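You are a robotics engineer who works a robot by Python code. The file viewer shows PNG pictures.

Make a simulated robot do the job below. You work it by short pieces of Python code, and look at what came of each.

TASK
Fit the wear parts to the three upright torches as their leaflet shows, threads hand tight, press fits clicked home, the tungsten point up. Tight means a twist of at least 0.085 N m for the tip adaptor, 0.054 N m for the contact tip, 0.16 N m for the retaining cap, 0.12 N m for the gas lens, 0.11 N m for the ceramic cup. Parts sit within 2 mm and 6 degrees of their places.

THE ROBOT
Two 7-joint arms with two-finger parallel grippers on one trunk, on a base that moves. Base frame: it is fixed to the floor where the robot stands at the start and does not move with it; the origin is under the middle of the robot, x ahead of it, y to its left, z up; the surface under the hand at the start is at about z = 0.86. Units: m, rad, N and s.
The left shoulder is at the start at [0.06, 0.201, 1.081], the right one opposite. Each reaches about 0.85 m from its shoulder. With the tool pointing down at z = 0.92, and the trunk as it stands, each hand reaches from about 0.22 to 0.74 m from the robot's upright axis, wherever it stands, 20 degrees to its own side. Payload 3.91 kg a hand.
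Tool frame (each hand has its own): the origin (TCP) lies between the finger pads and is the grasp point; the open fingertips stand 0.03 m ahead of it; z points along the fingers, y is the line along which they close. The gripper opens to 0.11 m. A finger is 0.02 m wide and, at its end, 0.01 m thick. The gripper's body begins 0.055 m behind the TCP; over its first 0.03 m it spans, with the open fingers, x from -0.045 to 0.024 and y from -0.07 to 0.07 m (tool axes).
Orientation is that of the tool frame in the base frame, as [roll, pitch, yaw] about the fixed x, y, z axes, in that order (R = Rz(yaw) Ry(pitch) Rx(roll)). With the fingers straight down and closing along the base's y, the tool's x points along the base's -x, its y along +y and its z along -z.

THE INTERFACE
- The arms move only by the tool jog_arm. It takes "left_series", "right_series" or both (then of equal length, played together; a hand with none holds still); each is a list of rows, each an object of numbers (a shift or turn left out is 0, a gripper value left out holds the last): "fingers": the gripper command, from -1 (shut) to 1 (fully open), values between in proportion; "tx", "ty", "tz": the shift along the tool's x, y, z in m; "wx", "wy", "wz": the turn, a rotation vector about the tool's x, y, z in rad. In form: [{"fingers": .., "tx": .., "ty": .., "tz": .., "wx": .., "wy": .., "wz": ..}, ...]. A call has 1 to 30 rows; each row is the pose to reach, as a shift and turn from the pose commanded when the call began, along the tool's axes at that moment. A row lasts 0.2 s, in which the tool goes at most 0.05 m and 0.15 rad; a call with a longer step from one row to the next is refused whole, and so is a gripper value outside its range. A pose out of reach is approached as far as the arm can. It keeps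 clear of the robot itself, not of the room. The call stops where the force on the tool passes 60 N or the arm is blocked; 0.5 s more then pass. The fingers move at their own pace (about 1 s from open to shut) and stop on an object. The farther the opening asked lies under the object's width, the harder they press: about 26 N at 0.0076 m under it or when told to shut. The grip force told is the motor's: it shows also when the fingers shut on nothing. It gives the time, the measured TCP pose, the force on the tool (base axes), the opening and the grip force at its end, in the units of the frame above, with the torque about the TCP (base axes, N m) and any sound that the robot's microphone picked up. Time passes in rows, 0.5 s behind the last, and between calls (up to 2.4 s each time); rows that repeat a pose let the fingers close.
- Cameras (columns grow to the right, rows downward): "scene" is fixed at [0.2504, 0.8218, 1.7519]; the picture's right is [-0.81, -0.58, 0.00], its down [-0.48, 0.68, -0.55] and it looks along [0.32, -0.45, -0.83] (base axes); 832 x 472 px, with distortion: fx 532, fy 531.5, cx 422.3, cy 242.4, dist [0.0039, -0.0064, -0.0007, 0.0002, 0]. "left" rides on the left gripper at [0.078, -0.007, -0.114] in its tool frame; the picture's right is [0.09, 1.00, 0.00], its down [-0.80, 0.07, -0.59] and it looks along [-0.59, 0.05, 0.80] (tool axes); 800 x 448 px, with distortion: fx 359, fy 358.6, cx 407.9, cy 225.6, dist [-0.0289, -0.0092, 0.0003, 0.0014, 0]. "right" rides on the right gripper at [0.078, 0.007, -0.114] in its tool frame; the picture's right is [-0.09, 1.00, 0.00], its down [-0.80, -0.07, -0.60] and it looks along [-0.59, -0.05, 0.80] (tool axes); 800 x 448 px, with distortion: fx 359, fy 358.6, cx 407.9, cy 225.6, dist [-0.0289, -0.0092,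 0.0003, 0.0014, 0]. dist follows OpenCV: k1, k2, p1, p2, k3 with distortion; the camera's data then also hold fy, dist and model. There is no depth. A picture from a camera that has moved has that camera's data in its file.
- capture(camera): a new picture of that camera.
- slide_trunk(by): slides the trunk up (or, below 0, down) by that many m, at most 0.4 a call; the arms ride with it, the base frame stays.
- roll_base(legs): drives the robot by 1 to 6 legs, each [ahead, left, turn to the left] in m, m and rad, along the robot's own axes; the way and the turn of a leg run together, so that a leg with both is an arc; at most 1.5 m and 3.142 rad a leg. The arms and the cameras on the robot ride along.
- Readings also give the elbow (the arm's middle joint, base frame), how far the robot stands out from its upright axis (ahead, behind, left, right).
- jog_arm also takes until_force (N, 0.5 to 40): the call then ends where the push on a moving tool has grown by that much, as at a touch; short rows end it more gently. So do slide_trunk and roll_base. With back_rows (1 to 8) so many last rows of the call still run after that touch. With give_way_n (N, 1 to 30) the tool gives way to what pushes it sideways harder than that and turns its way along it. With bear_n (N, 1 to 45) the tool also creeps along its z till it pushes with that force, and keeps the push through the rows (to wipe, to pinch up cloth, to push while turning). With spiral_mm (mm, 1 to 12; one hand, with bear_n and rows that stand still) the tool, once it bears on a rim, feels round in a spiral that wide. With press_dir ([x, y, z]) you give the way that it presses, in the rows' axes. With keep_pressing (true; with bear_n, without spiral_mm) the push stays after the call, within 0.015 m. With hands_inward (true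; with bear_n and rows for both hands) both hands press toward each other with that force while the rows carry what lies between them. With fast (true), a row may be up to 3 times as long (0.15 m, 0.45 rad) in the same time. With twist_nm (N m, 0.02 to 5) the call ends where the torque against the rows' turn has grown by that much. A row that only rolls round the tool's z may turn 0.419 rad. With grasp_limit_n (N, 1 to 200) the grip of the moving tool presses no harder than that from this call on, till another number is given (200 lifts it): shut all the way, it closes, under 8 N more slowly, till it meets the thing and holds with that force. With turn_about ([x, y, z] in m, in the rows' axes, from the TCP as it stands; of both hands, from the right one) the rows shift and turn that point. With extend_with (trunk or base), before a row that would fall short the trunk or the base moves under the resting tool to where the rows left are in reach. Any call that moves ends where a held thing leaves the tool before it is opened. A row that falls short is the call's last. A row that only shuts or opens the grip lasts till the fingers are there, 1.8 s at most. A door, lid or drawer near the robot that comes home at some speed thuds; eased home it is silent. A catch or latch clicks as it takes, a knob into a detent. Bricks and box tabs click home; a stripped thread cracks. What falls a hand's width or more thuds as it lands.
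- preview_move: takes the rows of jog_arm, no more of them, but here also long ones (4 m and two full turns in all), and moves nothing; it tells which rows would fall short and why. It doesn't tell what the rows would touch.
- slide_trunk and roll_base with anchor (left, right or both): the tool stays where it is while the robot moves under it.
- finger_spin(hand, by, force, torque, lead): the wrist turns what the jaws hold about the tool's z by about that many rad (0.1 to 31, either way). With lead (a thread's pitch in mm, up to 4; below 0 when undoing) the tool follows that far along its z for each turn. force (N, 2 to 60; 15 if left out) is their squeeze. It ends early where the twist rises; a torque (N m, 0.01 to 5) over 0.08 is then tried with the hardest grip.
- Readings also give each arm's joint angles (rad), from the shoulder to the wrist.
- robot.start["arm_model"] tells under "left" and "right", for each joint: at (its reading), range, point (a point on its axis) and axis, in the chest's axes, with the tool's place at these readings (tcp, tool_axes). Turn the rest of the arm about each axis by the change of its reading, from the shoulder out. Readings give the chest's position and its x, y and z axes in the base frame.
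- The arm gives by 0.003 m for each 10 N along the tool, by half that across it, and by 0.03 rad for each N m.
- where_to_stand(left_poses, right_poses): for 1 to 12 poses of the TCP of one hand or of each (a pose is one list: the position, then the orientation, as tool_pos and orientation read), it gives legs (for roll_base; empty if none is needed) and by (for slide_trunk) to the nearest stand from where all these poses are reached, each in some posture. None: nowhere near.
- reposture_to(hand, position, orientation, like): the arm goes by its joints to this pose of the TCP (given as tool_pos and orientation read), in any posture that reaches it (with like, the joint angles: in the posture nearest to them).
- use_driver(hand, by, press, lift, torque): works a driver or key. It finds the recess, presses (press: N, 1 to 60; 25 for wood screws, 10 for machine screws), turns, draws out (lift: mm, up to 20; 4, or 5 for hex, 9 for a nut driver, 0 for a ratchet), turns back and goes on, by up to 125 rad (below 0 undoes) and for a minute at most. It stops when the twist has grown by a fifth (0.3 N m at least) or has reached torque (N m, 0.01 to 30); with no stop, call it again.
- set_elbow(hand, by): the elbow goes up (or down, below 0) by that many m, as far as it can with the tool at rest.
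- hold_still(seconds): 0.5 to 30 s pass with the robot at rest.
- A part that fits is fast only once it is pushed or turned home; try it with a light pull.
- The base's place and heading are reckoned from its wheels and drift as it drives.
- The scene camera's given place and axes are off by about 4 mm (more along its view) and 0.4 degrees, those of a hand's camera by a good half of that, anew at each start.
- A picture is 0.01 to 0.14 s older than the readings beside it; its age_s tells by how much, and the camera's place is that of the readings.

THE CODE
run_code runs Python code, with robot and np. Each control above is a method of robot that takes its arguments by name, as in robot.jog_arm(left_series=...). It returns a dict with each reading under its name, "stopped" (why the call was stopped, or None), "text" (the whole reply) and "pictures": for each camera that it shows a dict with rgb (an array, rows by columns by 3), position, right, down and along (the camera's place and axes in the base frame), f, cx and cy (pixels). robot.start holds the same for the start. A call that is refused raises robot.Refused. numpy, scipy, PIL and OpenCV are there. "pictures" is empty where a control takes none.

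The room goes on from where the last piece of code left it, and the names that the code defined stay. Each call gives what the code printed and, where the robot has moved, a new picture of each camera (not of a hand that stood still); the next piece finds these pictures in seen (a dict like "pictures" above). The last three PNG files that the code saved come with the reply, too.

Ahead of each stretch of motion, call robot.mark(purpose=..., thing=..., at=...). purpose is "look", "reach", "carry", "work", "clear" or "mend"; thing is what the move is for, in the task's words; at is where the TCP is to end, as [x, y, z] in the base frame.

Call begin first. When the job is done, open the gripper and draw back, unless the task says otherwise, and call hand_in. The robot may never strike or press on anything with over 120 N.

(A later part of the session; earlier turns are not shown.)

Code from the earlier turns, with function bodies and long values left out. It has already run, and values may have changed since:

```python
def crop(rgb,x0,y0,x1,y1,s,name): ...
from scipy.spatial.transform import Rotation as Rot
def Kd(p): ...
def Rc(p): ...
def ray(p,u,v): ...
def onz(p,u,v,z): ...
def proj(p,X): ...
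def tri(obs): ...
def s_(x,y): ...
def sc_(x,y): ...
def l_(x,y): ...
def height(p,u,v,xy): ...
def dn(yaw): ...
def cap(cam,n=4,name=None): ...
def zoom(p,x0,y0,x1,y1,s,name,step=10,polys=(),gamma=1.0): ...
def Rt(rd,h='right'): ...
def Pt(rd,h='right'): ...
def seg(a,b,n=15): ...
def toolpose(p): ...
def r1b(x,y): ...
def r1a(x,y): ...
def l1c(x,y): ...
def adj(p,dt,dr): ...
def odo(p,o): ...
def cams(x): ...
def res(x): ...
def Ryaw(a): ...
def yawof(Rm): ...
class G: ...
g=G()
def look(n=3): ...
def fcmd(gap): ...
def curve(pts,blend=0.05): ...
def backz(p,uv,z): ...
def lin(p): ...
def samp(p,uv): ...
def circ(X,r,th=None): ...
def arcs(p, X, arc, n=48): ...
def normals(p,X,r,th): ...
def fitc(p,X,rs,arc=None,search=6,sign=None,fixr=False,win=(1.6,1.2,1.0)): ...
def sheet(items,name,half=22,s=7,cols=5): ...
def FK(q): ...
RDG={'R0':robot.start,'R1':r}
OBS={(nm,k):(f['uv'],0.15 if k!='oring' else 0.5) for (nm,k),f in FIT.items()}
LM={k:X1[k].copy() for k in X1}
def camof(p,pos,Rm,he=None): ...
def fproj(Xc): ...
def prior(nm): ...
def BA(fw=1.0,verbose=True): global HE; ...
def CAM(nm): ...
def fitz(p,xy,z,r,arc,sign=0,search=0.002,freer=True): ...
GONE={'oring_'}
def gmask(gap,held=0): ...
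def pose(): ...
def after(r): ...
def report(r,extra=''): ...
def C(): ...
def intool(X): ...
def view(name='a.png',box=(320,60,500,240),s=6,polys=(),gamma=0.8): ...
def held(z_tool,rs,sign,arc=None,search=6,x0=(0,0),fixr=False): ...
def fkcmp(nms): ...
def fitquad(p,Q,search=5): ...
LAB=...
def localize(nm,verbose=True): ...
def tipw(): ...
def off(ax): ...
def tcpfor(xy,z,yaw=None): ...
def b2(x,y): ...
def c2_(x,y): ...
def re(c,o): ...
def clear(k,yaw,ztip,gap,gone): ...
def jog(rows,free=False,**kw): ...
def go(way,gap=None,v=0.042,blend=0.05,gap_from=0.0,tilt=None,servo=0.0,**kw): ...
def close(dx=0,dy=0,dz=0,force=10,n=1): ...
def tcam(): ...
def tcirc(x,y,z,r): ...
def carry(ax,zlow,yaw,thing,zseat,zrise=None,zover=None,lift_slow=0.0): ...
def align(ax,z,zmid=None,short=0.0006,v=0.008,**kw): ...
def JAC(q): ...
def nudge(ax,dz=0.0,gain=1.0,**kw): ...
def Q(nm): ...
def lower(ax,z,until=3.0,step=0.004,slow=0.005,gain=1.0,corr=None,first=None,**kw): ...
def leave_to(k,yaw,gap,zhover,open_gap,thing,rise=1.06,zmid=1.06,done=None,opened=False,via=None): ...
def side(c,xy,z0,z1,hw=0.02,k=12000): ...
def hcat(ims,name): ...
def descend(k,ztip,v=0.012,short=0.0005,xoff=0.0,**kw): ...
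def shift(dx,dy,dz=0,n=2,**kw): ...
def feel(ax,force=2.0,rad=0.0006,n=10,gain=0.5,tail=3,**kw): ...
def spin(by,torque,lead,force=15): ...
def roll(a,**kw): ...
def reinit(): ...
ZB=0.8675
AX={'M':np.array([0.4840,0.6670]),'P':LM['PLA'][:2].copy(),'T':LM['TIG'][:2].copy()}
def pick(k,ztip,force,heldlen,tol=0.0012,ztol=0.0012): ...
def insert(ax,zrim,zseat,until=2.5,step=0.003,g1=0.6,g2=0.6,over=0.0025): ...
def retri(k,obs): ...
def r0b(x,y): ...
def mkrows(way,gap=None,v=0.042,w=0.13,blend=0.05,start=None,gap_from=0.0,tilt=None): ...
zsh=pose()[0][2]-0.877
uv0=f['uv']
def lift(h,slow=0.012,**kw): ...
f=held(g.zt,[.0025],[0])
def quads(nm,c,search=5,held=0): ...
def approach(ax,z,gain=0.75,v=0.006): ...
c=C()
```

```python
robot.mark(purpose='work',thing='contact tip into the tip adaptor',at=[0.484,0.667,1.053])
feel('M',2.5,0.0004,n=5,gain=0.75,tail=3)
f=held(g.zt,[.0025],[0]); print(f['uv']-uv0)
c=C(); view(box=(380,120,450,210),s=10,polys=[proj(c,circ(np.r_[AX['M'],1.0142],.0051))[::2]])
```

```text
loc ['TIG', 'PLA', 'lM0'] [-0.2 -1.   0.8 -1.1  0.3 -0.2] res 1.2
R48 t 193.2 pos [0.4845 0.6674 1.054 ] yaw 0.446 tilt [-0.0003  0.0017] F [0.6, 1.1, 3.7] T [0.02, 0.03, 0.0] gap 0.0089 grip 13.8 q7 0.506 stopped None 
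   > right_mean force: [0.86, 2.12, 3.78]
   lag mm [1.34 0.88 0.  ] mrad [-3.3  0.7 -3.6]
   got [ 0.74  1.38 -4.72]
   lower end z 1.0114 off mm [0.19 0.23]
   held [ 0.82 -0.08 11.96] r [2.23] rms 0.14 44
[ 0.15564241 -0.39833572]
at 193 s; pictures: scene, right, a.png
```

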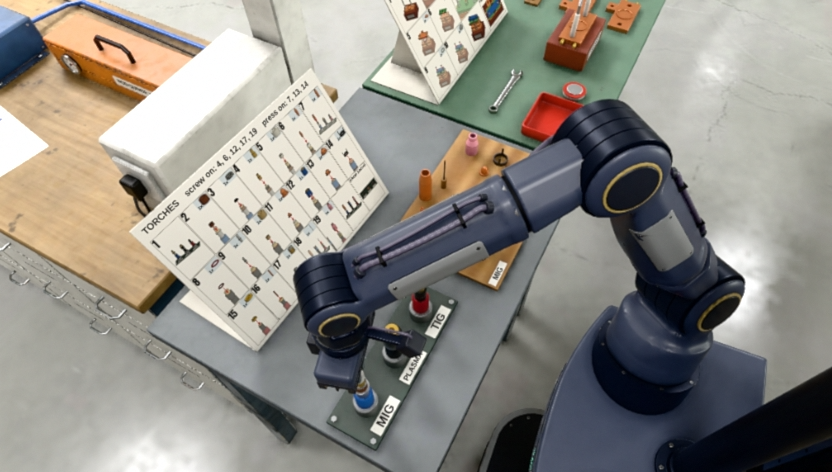

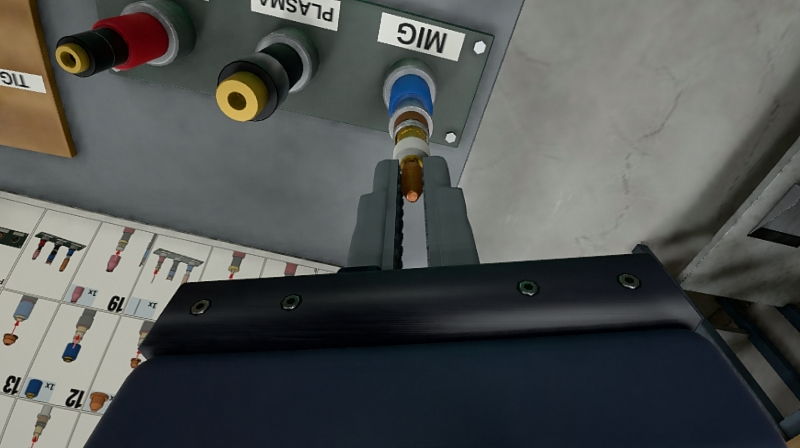

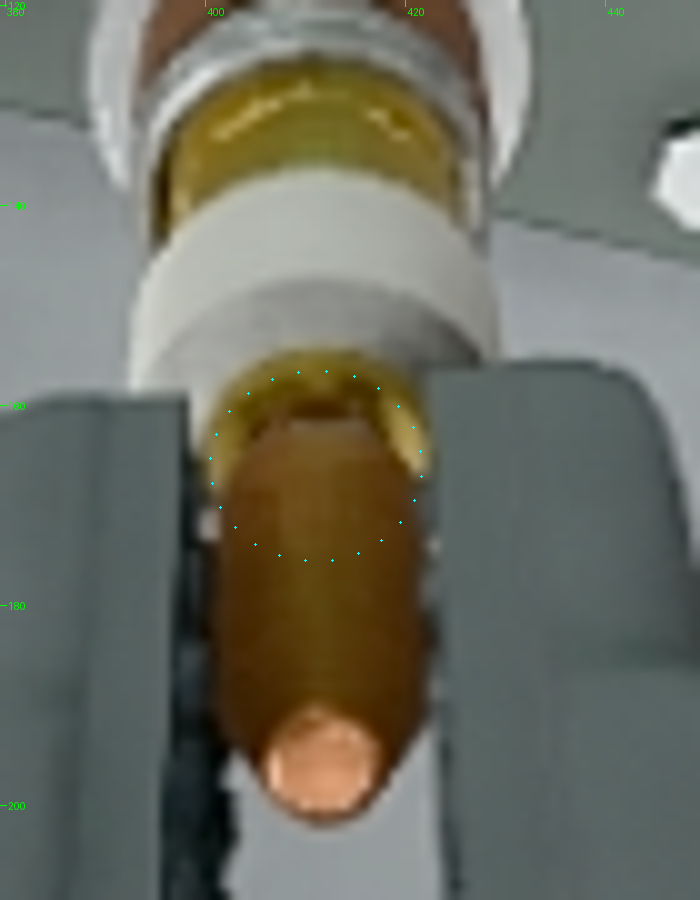

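```python
robot.mark(purpose='work',thing='screw the contact tip tight',at=[0.484,0.667,1.049])
def topz(ax,z,rs,sign,search=8):
    f=fitc(C(),np.r_[AX[ax],z],rs,sign=sign,search=search); h=height(C(),*f['uv'],AX[ax]); print('   top',np.round(h,4),np.round(f['r']*1e3,2),round(f['rms'],2)); return f
topz('M',1.042,[.0025],[0])
r=spin(31,0.08,1.2,force=18)
f=topz('M',1.038,[.0025],[0]); view(box=(370,120,460,220),s=9,polys=[f['pts']])
```

```text
top [0.484  0.667  1.0418] [2.24] 0.16
   loc ['lens', 'shield', 'PLA', 'collet', 'bT0'] [ 0.4 -0.2 -0.   0.1 -0.1 -1.4] res 0.6
R49 t 261.1 pos [0.4839 0.6679 1.0523] yaw -2.358 tilt [-0.0044  0.0004] F [-0.1, 0.2, 1.2] T [0.01, 0.01, -0.01] gap 0.016 grip 0.0 q7 3.011 stopped None 
   > right_mean force: [0.22, -0.64, -0.13]
   > fingers rolled: 21.642
   > strokes: 8
   moved [-0.62  0.55 -1.7 ]
   top [0.484  0.667  1.0378] [2.72] 0.11
at 261 s; pictures: scene, right, a.png
```

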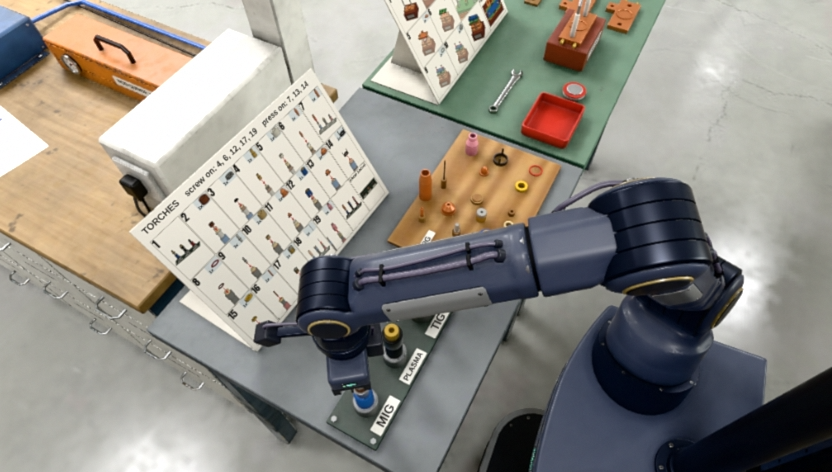

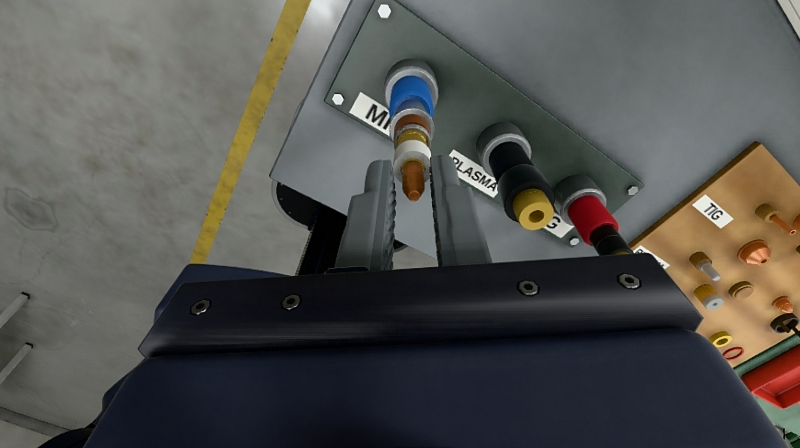

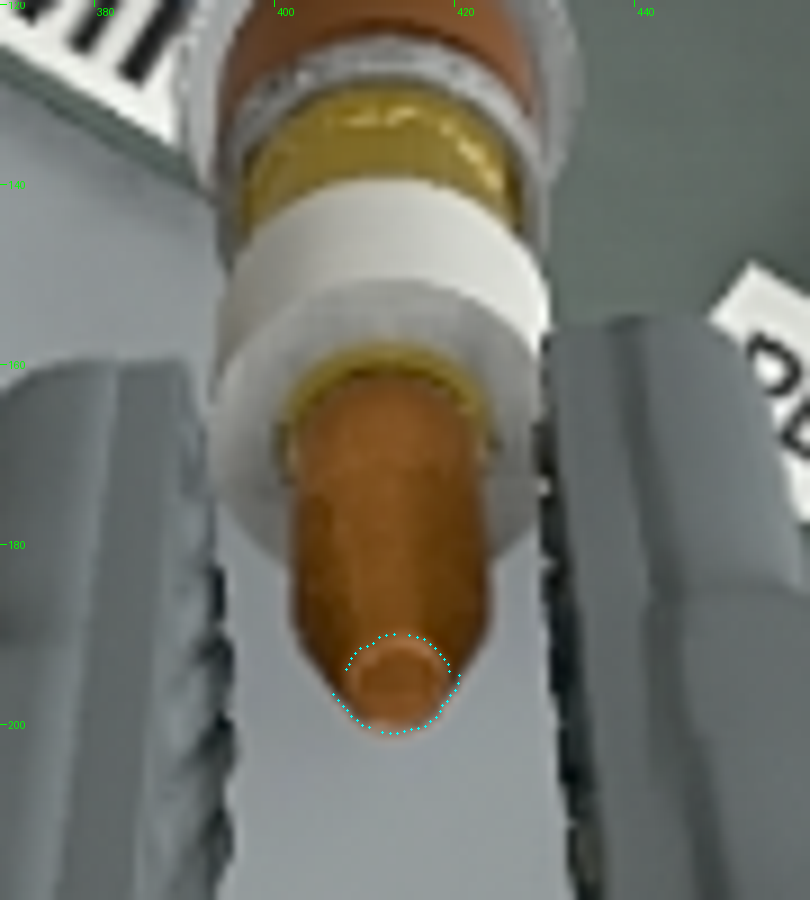

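```python
def roll(a,d=(0,0,0),**kw):
    n=int(np.ceil(abs(a)/0.39))+1; s=np.cumsum([.5]+[1]*(n-2)+[.5]); s=s/s[-1]; t=g.cR.T@np.array(d,float)
    rows=[dict(wz=float(a*x),tx=float(t[0]),ty=float(t[1]),tz=float(t[2])) for x in s]
    if np.linalg.norm(t)>0: rows=[dict(wz=0.,tx=float(t[0]),ty=float(t[1]),tz=float(t[2]))]+rows
    return jog(rows,**kw)
roll(-3.0,(0,-0.0005,-0.002))
f=topz('M',1.038,[.0025],[0]); print(np.round(intool(np.r_[AX['M'],1.02])*1e3,2))
r=spin(12,0.08,1.2,force=18)
f=topz('M',1.037,[.0025],[0]); view(box=(370,120,460,220),s=9,polys=[f['pts']])
```

```text
loc ['PLA', 'lM0'] [0.  0.1 0.2 0.3 0.3 0. ] res 0.6
R50 t 263.6 pos [0.4841 0.6668 1.0497] yaw 0.649 tilt [-0.0003 -0.0032] F [0.0, 0.6, -0.2] T [0.01, -0.06, -0.01] gap 0.016 grip 0.0 q7 0.347 stopped None 
   lag mm [ 0.88  0.76 -0.62] mrad [ 2.2 -1.3  4.1]
   top [0.4839 0.6672 1.0379] [2.51] 0.11
[-0.01  0.31 29.68]
   loc ['TIG', 'PLA', 'collet', 'lT0', 'lP0', 'lM0', 'bT0'] [-0.3  0.4  0.3  0.3  1.   1.5] res 1.1
R51 t 288.1 pos [0.4837 0.6677 1.0492] yaw 0.235 tilt [-0.0103  0.0032] F [-0.7, -0.2, 0.0] T [-0.02, 0.01, -0.01] gap 0.0158 grip 0.1 q7 0.726 stopped the twist at the wrist rose to the torque asked for 
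   > right_mean force: [0.01, -0.44, -0.11]
   > fingers rolled: 3.491
   > strokes: 4
   > stopped: the twist at the wrist rose to the torque asked for
   moved [-0.39  0.95 -0.52]
   top [0.484  0.6671 1.0369] [2.29] 0.06
at 288 s; pictures: scene, right, a.png
```

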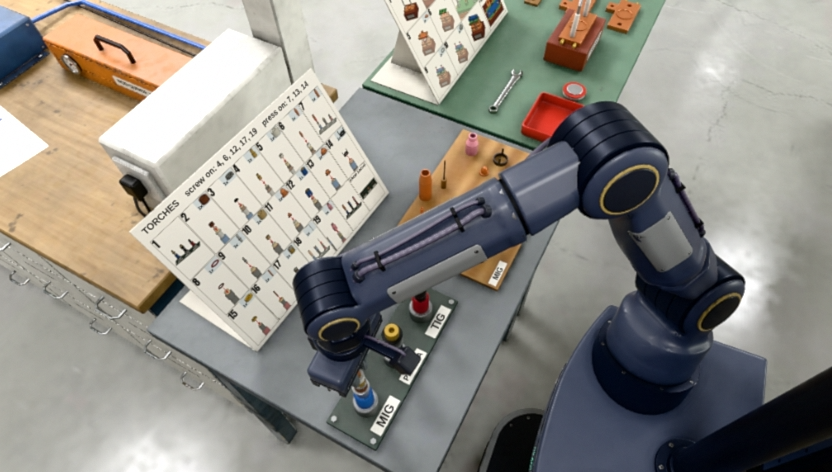

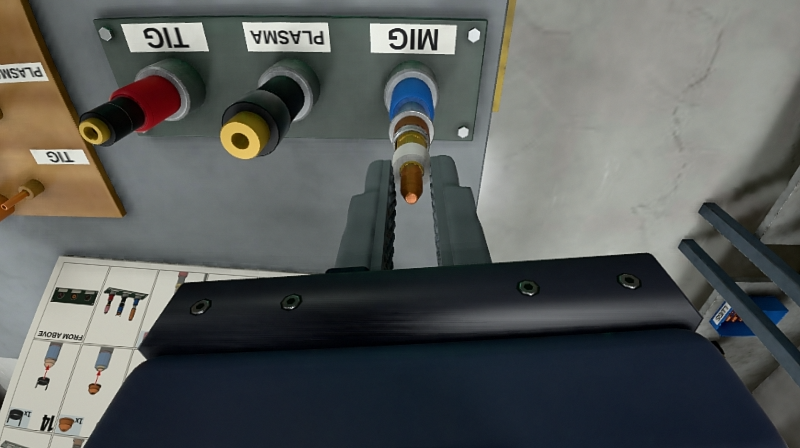

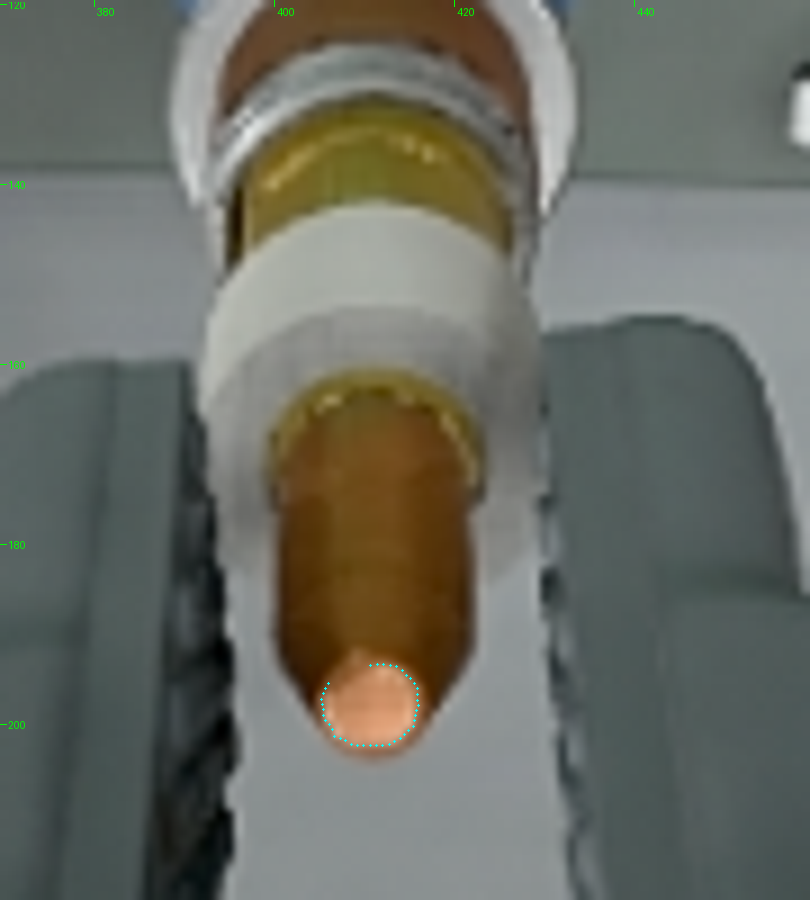

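```python
def reinit():
    p,Rm=pose(); g.cp=p.copy(); g.cR=Rot.from_rotvec([0.003,-0.001,0.002]).as_matrix()@Rm
def leave_to(k,yaw,gap,zhover,open_gap,thing,rise=1.06,zmid=1.06,done=None,opened=False,blend2=0.06):
    y0=yawof(g.cR); X=LM[k]; g.cp=g.cp+0.7*(pose()[0]-g.cp); p=g.cp.copy()
    robot.mark(purpose='clear',thing=done,at=[float(p[0]),float(p[1]),rise])
    if not opened: robot.jog_arm(right_series=[dict(fingers=fcmd(open_gap))])
    g.held=0
    robot.mark(purpose='reach',thing=thing,at=[float(X[0]),float(X[1]),zhover])
    way=[[p[0],p[1],rise,y0],[X[0],X[1],zmid,yaw],[X[0],X[1],zhover,yaw]]
    return go(way,gap,blend=[min(0.03,(rise-p[2])*.4),blend2],gap_from=0.2)
reinit()
leave_to('mnoz',0.6,0.041,0.9435+0.03+0.012,0.03,'copper gas nozzle (step 7)',rise=1.105,zmid=1.07,done='contact tip',opened=True,blend2=0.045)
f=fitc(C(),LM['mnoz'],[.0082,.0098],sign=[1,-1]); print(f['X'],f['r'],LM['mnoz'])
view(box=(350,70,470,210),s=7,polys=[f['pts']])
```

```text
loc ['shield', 'collet', 'bT0'] [ 0.2  0.  -0.1  0.2 -0.   0.3] res 1.1
R52 t 292.2 pos [0.6555 0.2505 0.9845] yaw 0.600 tilt [ 0.0023 -0.0014] F [-0.2, 0.6, 0.0] T [0.02, -0.03, -0.02] gap 0.0407 grip 0.1 q7 -0.555 stopped None 
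   lag mm [-1.68 -1.2  -0.98] mrad [-0.7 -2.4 -0.4]
   err mm [-1.68 -1.2  -0.98] rows 15
[0.65722141 0.25148191 0.94361037] [0.00815544 0.00952362] [0.6571682  0.25167427 0.94361037]
at 292 s; pictures: scene, right, a.png
```

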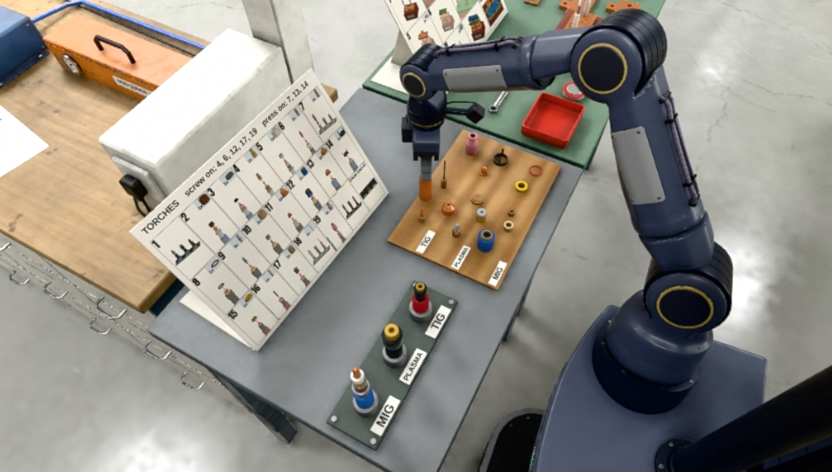

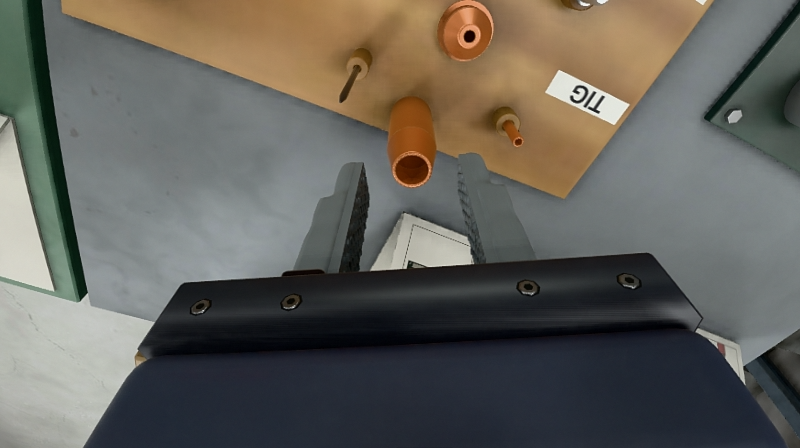

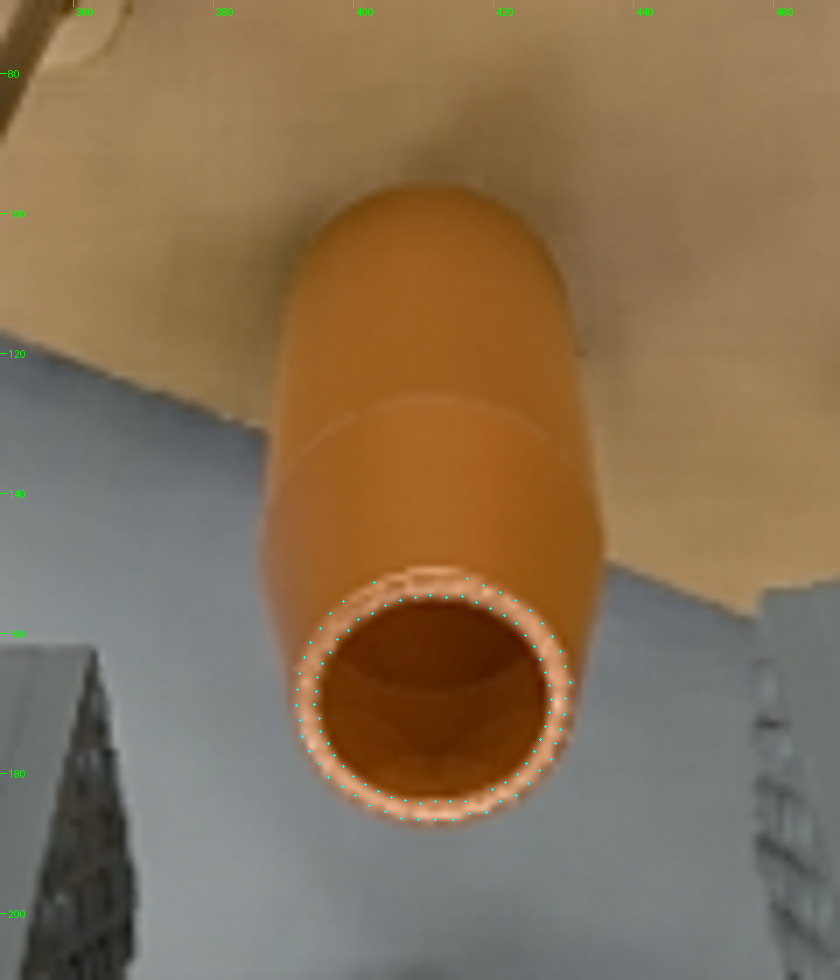

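```python
LM['mnoz'][:2]=f['X'][:2]
t=descend('mnoz',0.900,v=0.022,short=0.0008)
GONE.add('mnoz'); g.held=0.035
if np.hypot(*t[:2])>0.001: close(t[0]*.7,t[1]*.7,0,force=18)
else: close(force=18)
g.zt=pose()[0][2]-LM['mnoz'][2]; g.zb=pose()[0][2]-ZB
f=held(g.zt,[.0082,.0096],[1,-1]); uv0=f['uv']; view(box=(350,110,470,270),s=6,polys=[f['pts'],tcirc(*f['t'][:2],g.zb,.013)])
```

```text
loc ['shield', 'collet', 'bT0'] [ 0.1 -0.1  0.5  0.9  0.7  0.9] res 1.1
R53 t 293.4 pos [0.6568 0.2515 0.9311] yaw 0.599 tilt [0.0033 0.0008] F [0.3, 0.1, 0.4] T [0.01, 0.03, 0.01] gap 0.0407 grip 0.0 q7 -0.553 stopped None 
   lag mm [-1.14 -0.62  0.3 ] mrad [ 0.3 -0.2 -0.7]
   part in tool [ -0.35  -0.19 -12.47] tips z 0.9011
   loc ['shield', 'collet', 'bT0'] [-0.4 -0.6  0.5  0.6  0.7  1.8] res 1.2
R54 t 295.7 pos [0.6565 0.2519 0.9307] yaw 0.600 tilt [ 0.008  -0.0013] F [0.3, 0.0, -0.1] T [-0.01, 0.01, 0.02] gap 0.0264 grip 15.0 q7 -0.555 stopped None 
   > right_mean force: [0.2, -0.08, -0.16]
   lag mm [-1.28 -0.14 -0.2 ] mrad [ 5.  -2.3 -0.1]
   held [ -0.42   0.14 -12.92] r [8.18 9.34] rms 0.12 73
at 296 s; pictures: scene, right, a.png
```

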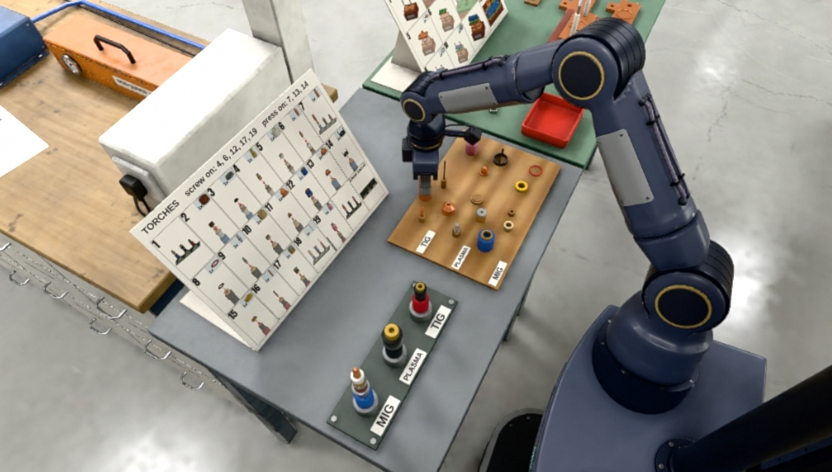

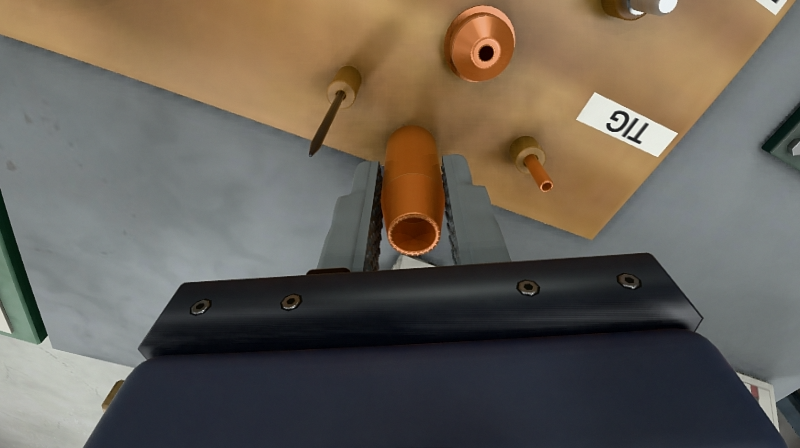

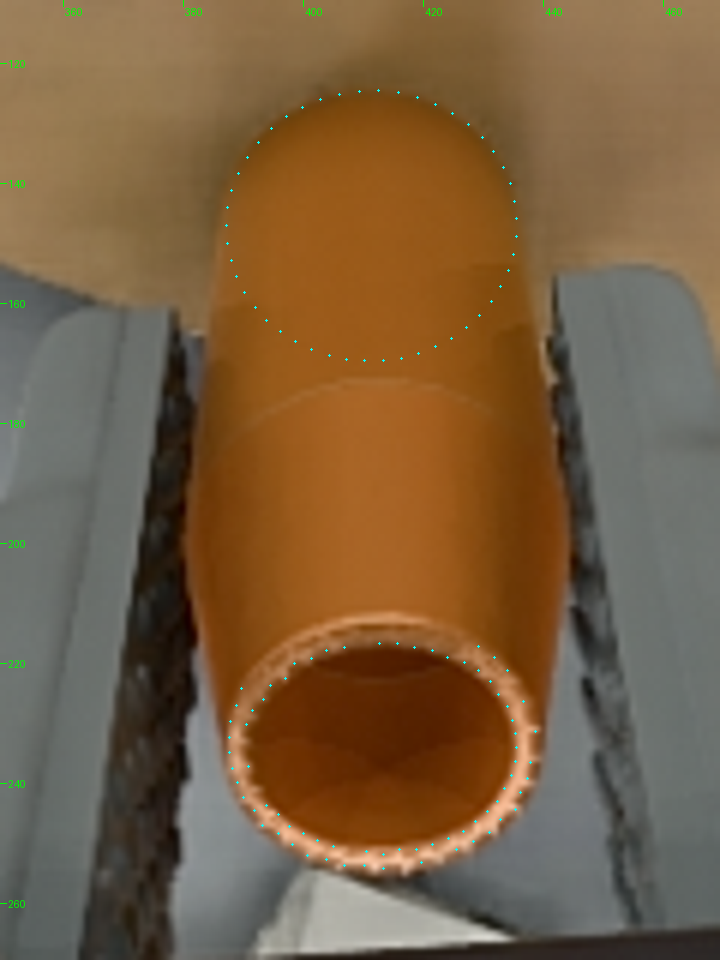

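```python
g.tip=np.array([-0.0004,0.0001,g.zb]); g.cp=g.cp+0.6*(pose()[0]-g.cp)
T=tcpfor(AX['M'],1.046,0.15); rows=mkrows([[g.cp[0],g.cp[1],1.09,0.6],[T[0],T[1],T[2]+0.03,0.15],T],start=(g.cp,g.cR),blend=[0.05,0.025]); pv=robot.preview_move(right_series=rows)['text']; print(pv)
if 'every row' in pv:
    carry('M',1.046,0.15,'gas nozzle onto the MIG torch',0.964,zrise=1.09,zover=T[2]+0.03)
    f=held(g.zt,[.0082,.0096],[1,-1]); print(f['uv']-uv0); view(box=(350,70,470,270),s=5,polys=[f['pts'],tcirc(*g.tip,.013)])
```

```text
every row is in reach
   loc ['shield', 'TIG', 'PLA', 'collet', 'lT0', 'lP0', 'lM0', 'bP0', 'bT0'] [-0.   0.  -0.3 -0.9 -0.2  0.2] res 1.0
R55 t 300.3 pos [0.4873 0.6674 1.109 ] yaw 0.148 tilt [ 0.003  -0.0009] F [0.0, -1.1, -2.2] T [-0.03, 0.0, -0.01] gap 0.0265 grip 15.3 q7 0.796 stopped None 
   lag mm [ 3.69  0.56 -0.21] mrad [ 0.  -1.9 -2.4]
   err mm [ 3.69  0.56 -0.21] rows 17
   lower end z 1.0458 off mm [3.75 0.74]
   held [ -0.43   0.09 -12.92] r [8.2  9.32] rms 0.11 83
[-0.14283341  0.02658303]
at 300 s; pictures: scene, right, a.png
```

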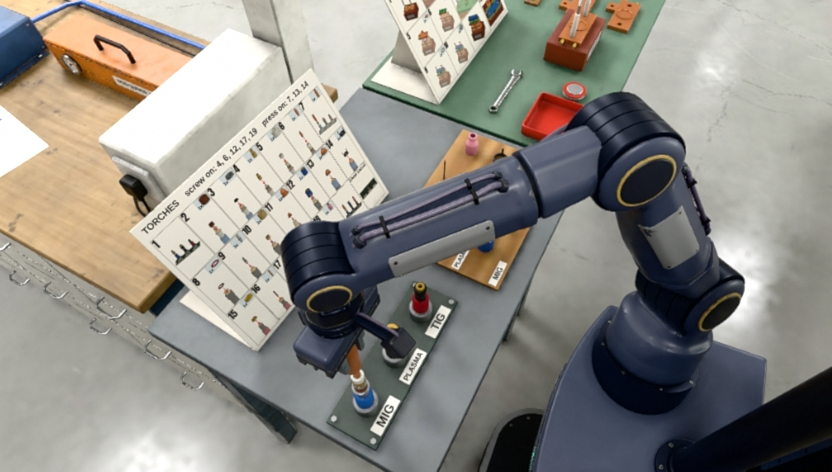

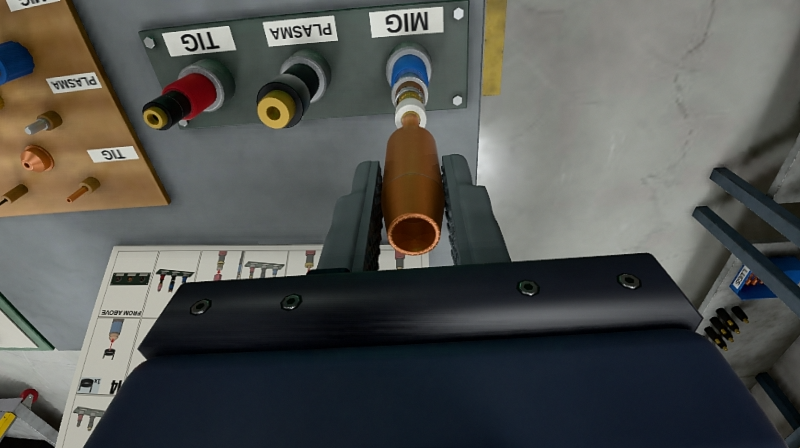

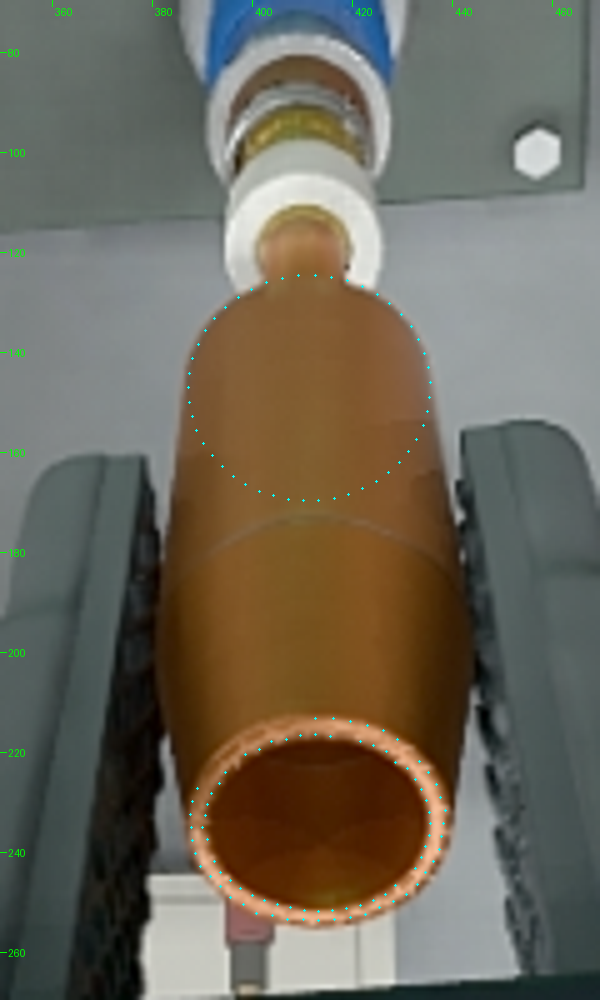

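```python
o=approach('M',1.017,gain=0.8,v=0.012)
if np.linalg.norm(o)<0.002:
    lower('M',0.9865,until=3,step=0.005,slow=0.001,gain=0.7)
view(box=(350,70,470,270),s=5,polys=[tcirc(*g.tip,.013)])
```

```text
loc ['shield', 'TIG', 'PLA', 'collet', 'lT0', 'lP0', 'lM0', 'bP0', 'bT0'] [ 0.1  0.8 -0.   0.1  0.2  0.2] res 0.7
R56 t 301.4 pos [0.4836 0.6663 1.0803] yaw 0.147 tilt [ 0.0029 -0.0015] F [-0.1, 0.7, -1.6] T [-0.02, 0.0, 0.06] gap 0.0265 grip 15.5 q7 0.806 stopped None 
   lag mm [ 2.4  -0.05 -0.02] mrad [-0.1 -2.5 -2.7]
   lower end z 1.0172 off mm [ 0.05 -0.38]
   loc ['TIG', 'PLA', 'collet', 'lT0', 'lP0', 'lM0', 'bT0'] [-0.5  0.4  0.2  0.4  0.4  0.4] res 0.7
R57 t 303.5 pos [0.4811 0.668  1.0489] yaw 0.147 tilt [ 0.0019 -0.0009] F [-1.1, 0.4, -2.3] T [-0.01, -0.01, 0.0] gap 0.0265 grip 15.7 q7 0.815 stopped None 
   lag mm [-0.01  1.44 -0.76] mrad [-1.1 -1.9 -2.8]
   corr [-0.03  0.27] got [ -2.48   1.7  -31.4 ]
   lower end z 0.9858 off mm [-2.43  1.31]
at 303 s; pictures: scene, right, a.png
```

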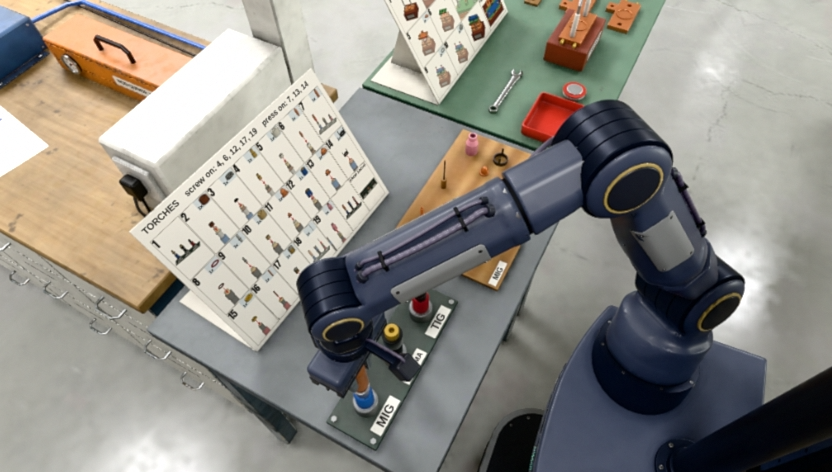

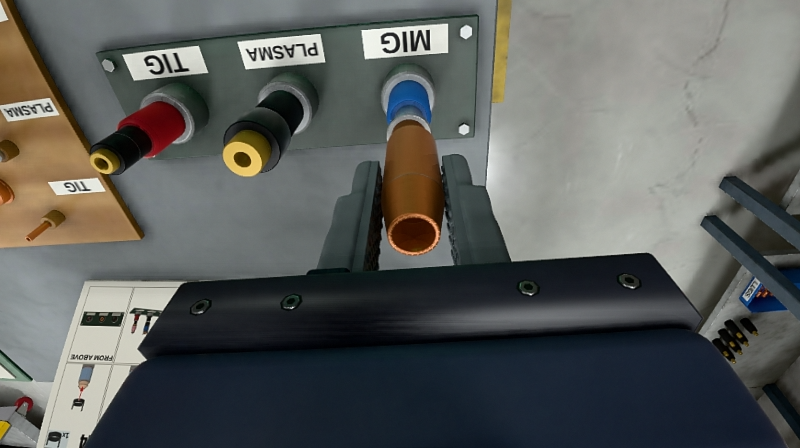

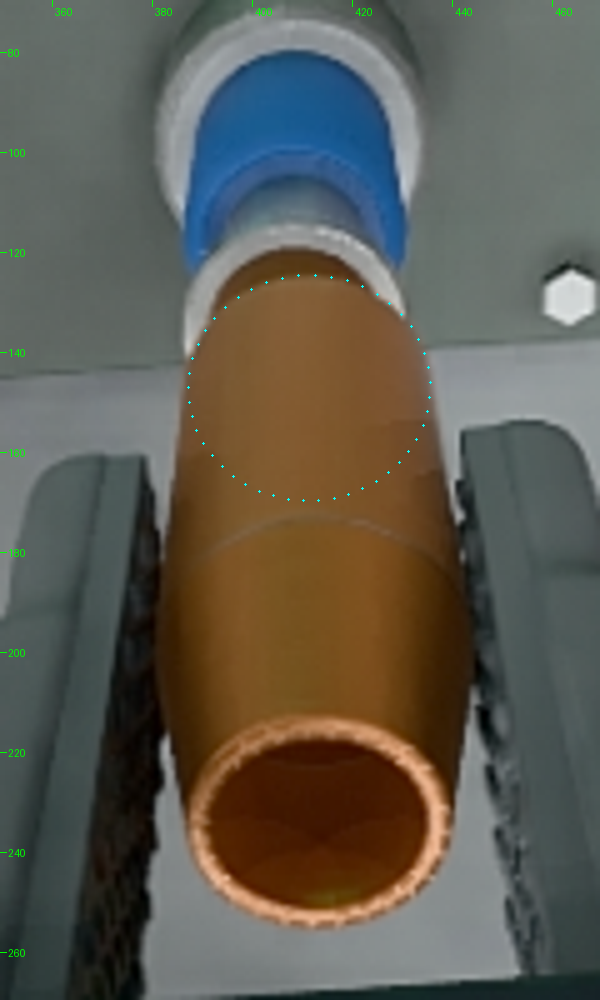

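```python
lower('M',0.9635,until=3,step=0.003,slow=0.003,gain=0.85,first=0.0003)
view(box=(350,90,470,270),s=5,polys=[tcirc(*g.tip,.013)])
```

```text
loc ['TIG', 'PLA', 'collet', 'lT0', 'lP0', 'lM0', 'bT0'] [-0.3 -0.8  0.3 -0.3  1.8 -0.5] res 1.1
R58 t 304.5 pos [0.4822 0.6666 1.0484] yaw 0.148 tilt [0.0017 0.0035] F [-2.1, -0.1, -1.4] T [-0.05, 0.12, 0.0] gap 0.0266 grip 15.7 q7 0.808 stopped stopped in row 3 (right hand): the force on the tool changed by as much as was asked; the commanded pose now lies on the row's line, as far along as the tool got 
   > stopped in row 3 (right hand): the force on the tool changed by as much as was asked; the commanded pose now lies on the row's line, as far along as the tool got
   lag mm [-1.01  1.12  0.  ] mrad [-1.3  2.5 -2.1]
   corr [ 2.07 -1.12] got [ 0.8  -1.44 -0.56]
   lower end z 0.9852 off mm [-1.64 -0.13]
at 305 s; pictures: scene, a.png
```

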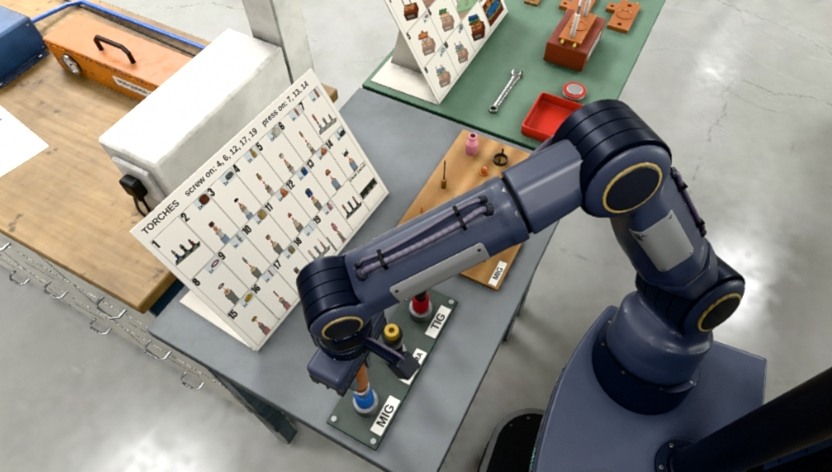

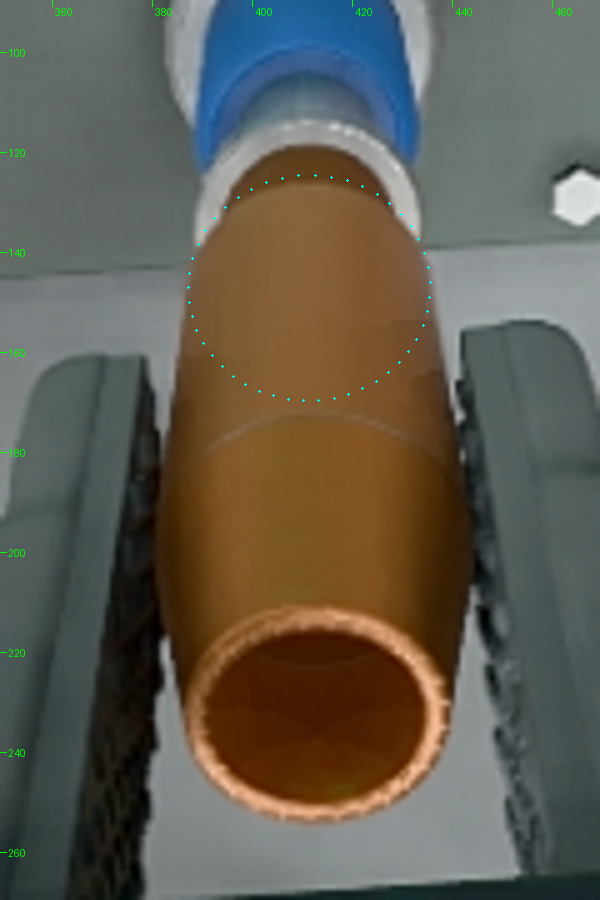

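```python
g.tip=np.array([-0.00125,0.0001,g.zb]); off('M')
robot.mark(purpose='work',thing='press the gas nozzle home',at=[0.484,0.667,1.027])
feel('M',4.0,0.0005,n=6,gain=0.8,tail=4)
f=held(g.zt,[.0082,.0096],[1,-1]); print(f['uv']-uv0)
view(box=(350,90,470,270),s=5,polys=[tcirc(*g.tip,.013)])
```

```text
lower end z 0.9852 off mm [-0.8  -0.01]
   loc ['TIG', 'PLA', 'collet', 'lT0', 'lP0', 'lM0', 'bT0'] [-0.2  0.7 -0.4 -0.4  0.5  0. ] res 1.0
R59 t 306.7 pos [0.4834 0.6665 1.0462] yaw 0.148 tilt [0.0021 0.0043] F [-3.2, -1.5, 3.2] T [-0.04, 0.2, -0.02] gap 0.0267 grip 15.2 q7 0.806 stopped None 
   > right_mean force: [-3.45, 0.2, 2.81]
   lag mm [-0.48  1.04  0.  ] mrad [-0.9  3.3 -2.4]
   got [ 1.11 -0.05 -2.15]
   lower end z 0.9830 off mm [ 0.31 -0.05]
   held [ -0.28   0.03 -12.92] r [8.21 9.32] rms 0.12 93
[-0.33659469 -0.27989807]
at 307 s; pictures: scene, a.png
```

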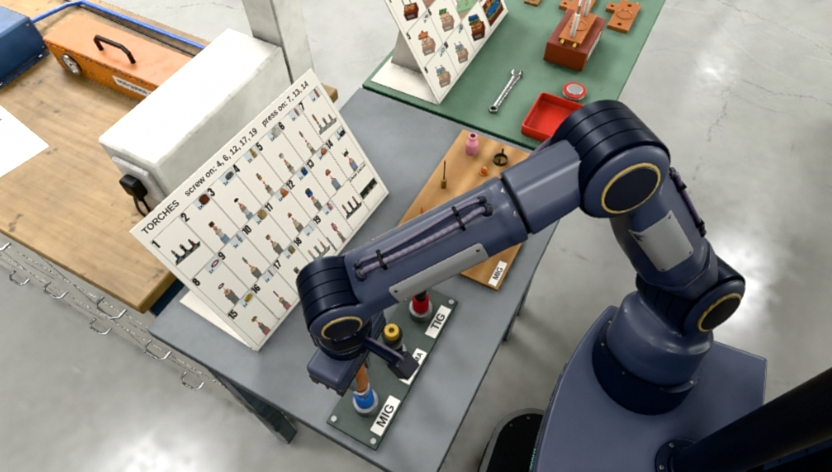

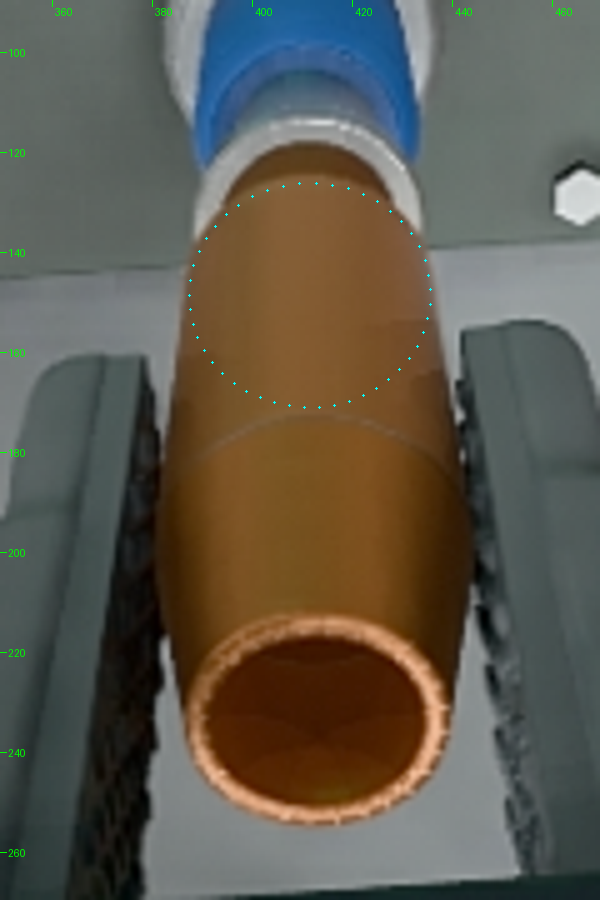

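```python
g.tip=np.array([-0.0003,0.0001,g.zb]); off('M')
lower('M',0.9660,until=5,step=0.002,slow=0.0,corr=np.array([0.0,0.0]),first=-0.002,grasp_limit_n=22)
f=held(g.zt,[.0082,.0096],[1,-1]); print(f['uv']-uv0)
view(box=(350,90,470,270),s=5,polys=[tcirc(*g.tip,.013)])
```

```text
lower end z 0.9830 off mm [-0.63 -0.19]
   loc ['TIG', 'PLA', 'collet', 'lT0', 'lP0', 'lM0', 'bT0'] [ 0.1  0.2  0.  -0.3 -0.  -0.5] res 1.1
R60 t 308.8 pos [0.4835 0.6657 1.0393] yaw 0.149 tilt [0.0065 0.0042] F [-2.5, 0.5, -3.7] T [0.05, 0.08, -0.02] gap 0.0267 grip 20.7 q7 0.805 stopped stopped in row 8 (right hand): the force on the tool changed by as much as was asked; the commanded pose now lies on the row's line, as far along as the tool got 
   > stopped in row 8 (right hand): the force on the tool changed by as much as was asked; the commanded pose now lies on the row's line, as far along as the tool got
   lag mm [-0.3   0.17  0.  ] mrad [ 3.5  3.2 -1.3]
   corr [0. 0.] got [ 0.19 -0.59 -6.89]
   lower end z 0.9762 off mm [-0.44 -0.78]
   held [ -0.4    0.02 -12.92] r [8.19 9.27] rms 0.12 91
[-0.331592   -0.00934109]
at 309 s; pictures: scene, right, a.png
```

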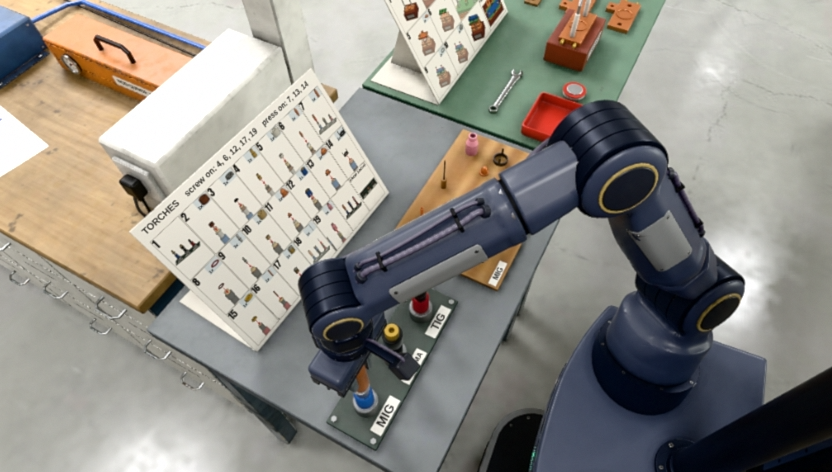

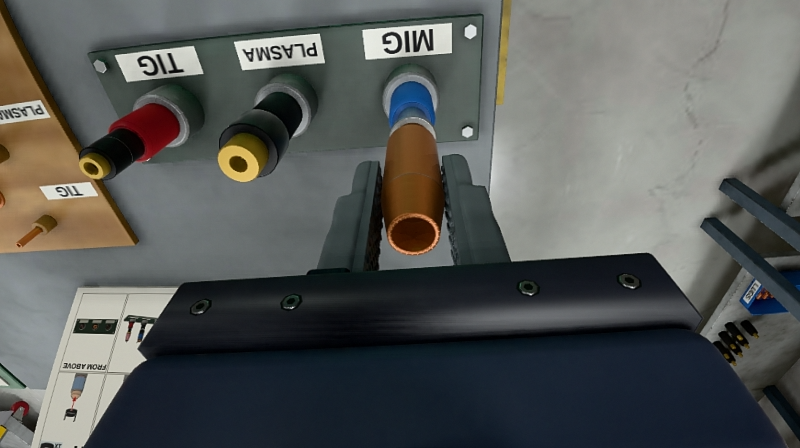

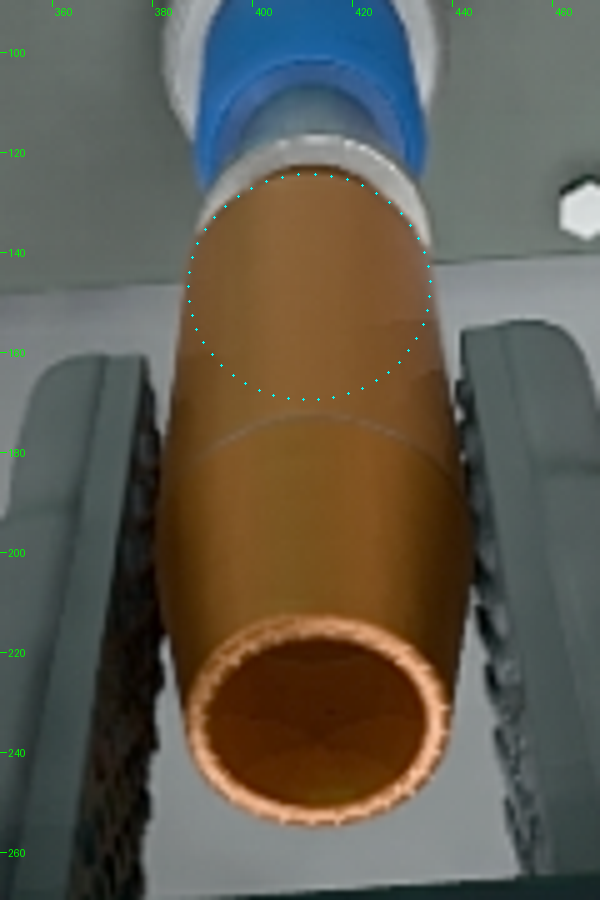

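```python
lower('M',0.9590,until=17,step=0.002,slow=0.0,corr=np.array([-0.0002,0.0002]))
f=held(g.zt,[.0082,.0096],[1,-1]); print(f['uv']-uv0)
view(box=(350,90,470,270),s=5,polys=[tcirc(*g.tip,.013)])
```

```text
loc ['TIG', 'PLA', 'collet', 'lT0', 'lP0', 'lM0', 'bT0'] [ 0.2  0.5  0.4 -0.3  0.3  0.4] res 1.3
R61 t 311.0 pos [0.4831 0.6664 1.0281] yaw 0.149 tilt [ 0.0123 -0.0006] F [-1.8, 1.3, 7.6] T [0.05, -0.01, -0.03] gap 0.0267 grip 20.1 q7 0.806 stopped None 
   > heard: snap
   lag mm [-0.56  0.69  5.88] mrad [ 9.3 -1.6 -0.7]
   corr [-0.2  0.2] got [ -0.16   1.08 -11.27]
   lower end z 0.9649 off mm [-0.59  0.29]
   held [ -0.42   0.03 -12.92] r [8.18 9.25] rms 0.13 92
[-0.31030628  0.01918492]
at 311 s; pictures: scene, right, a.png
```

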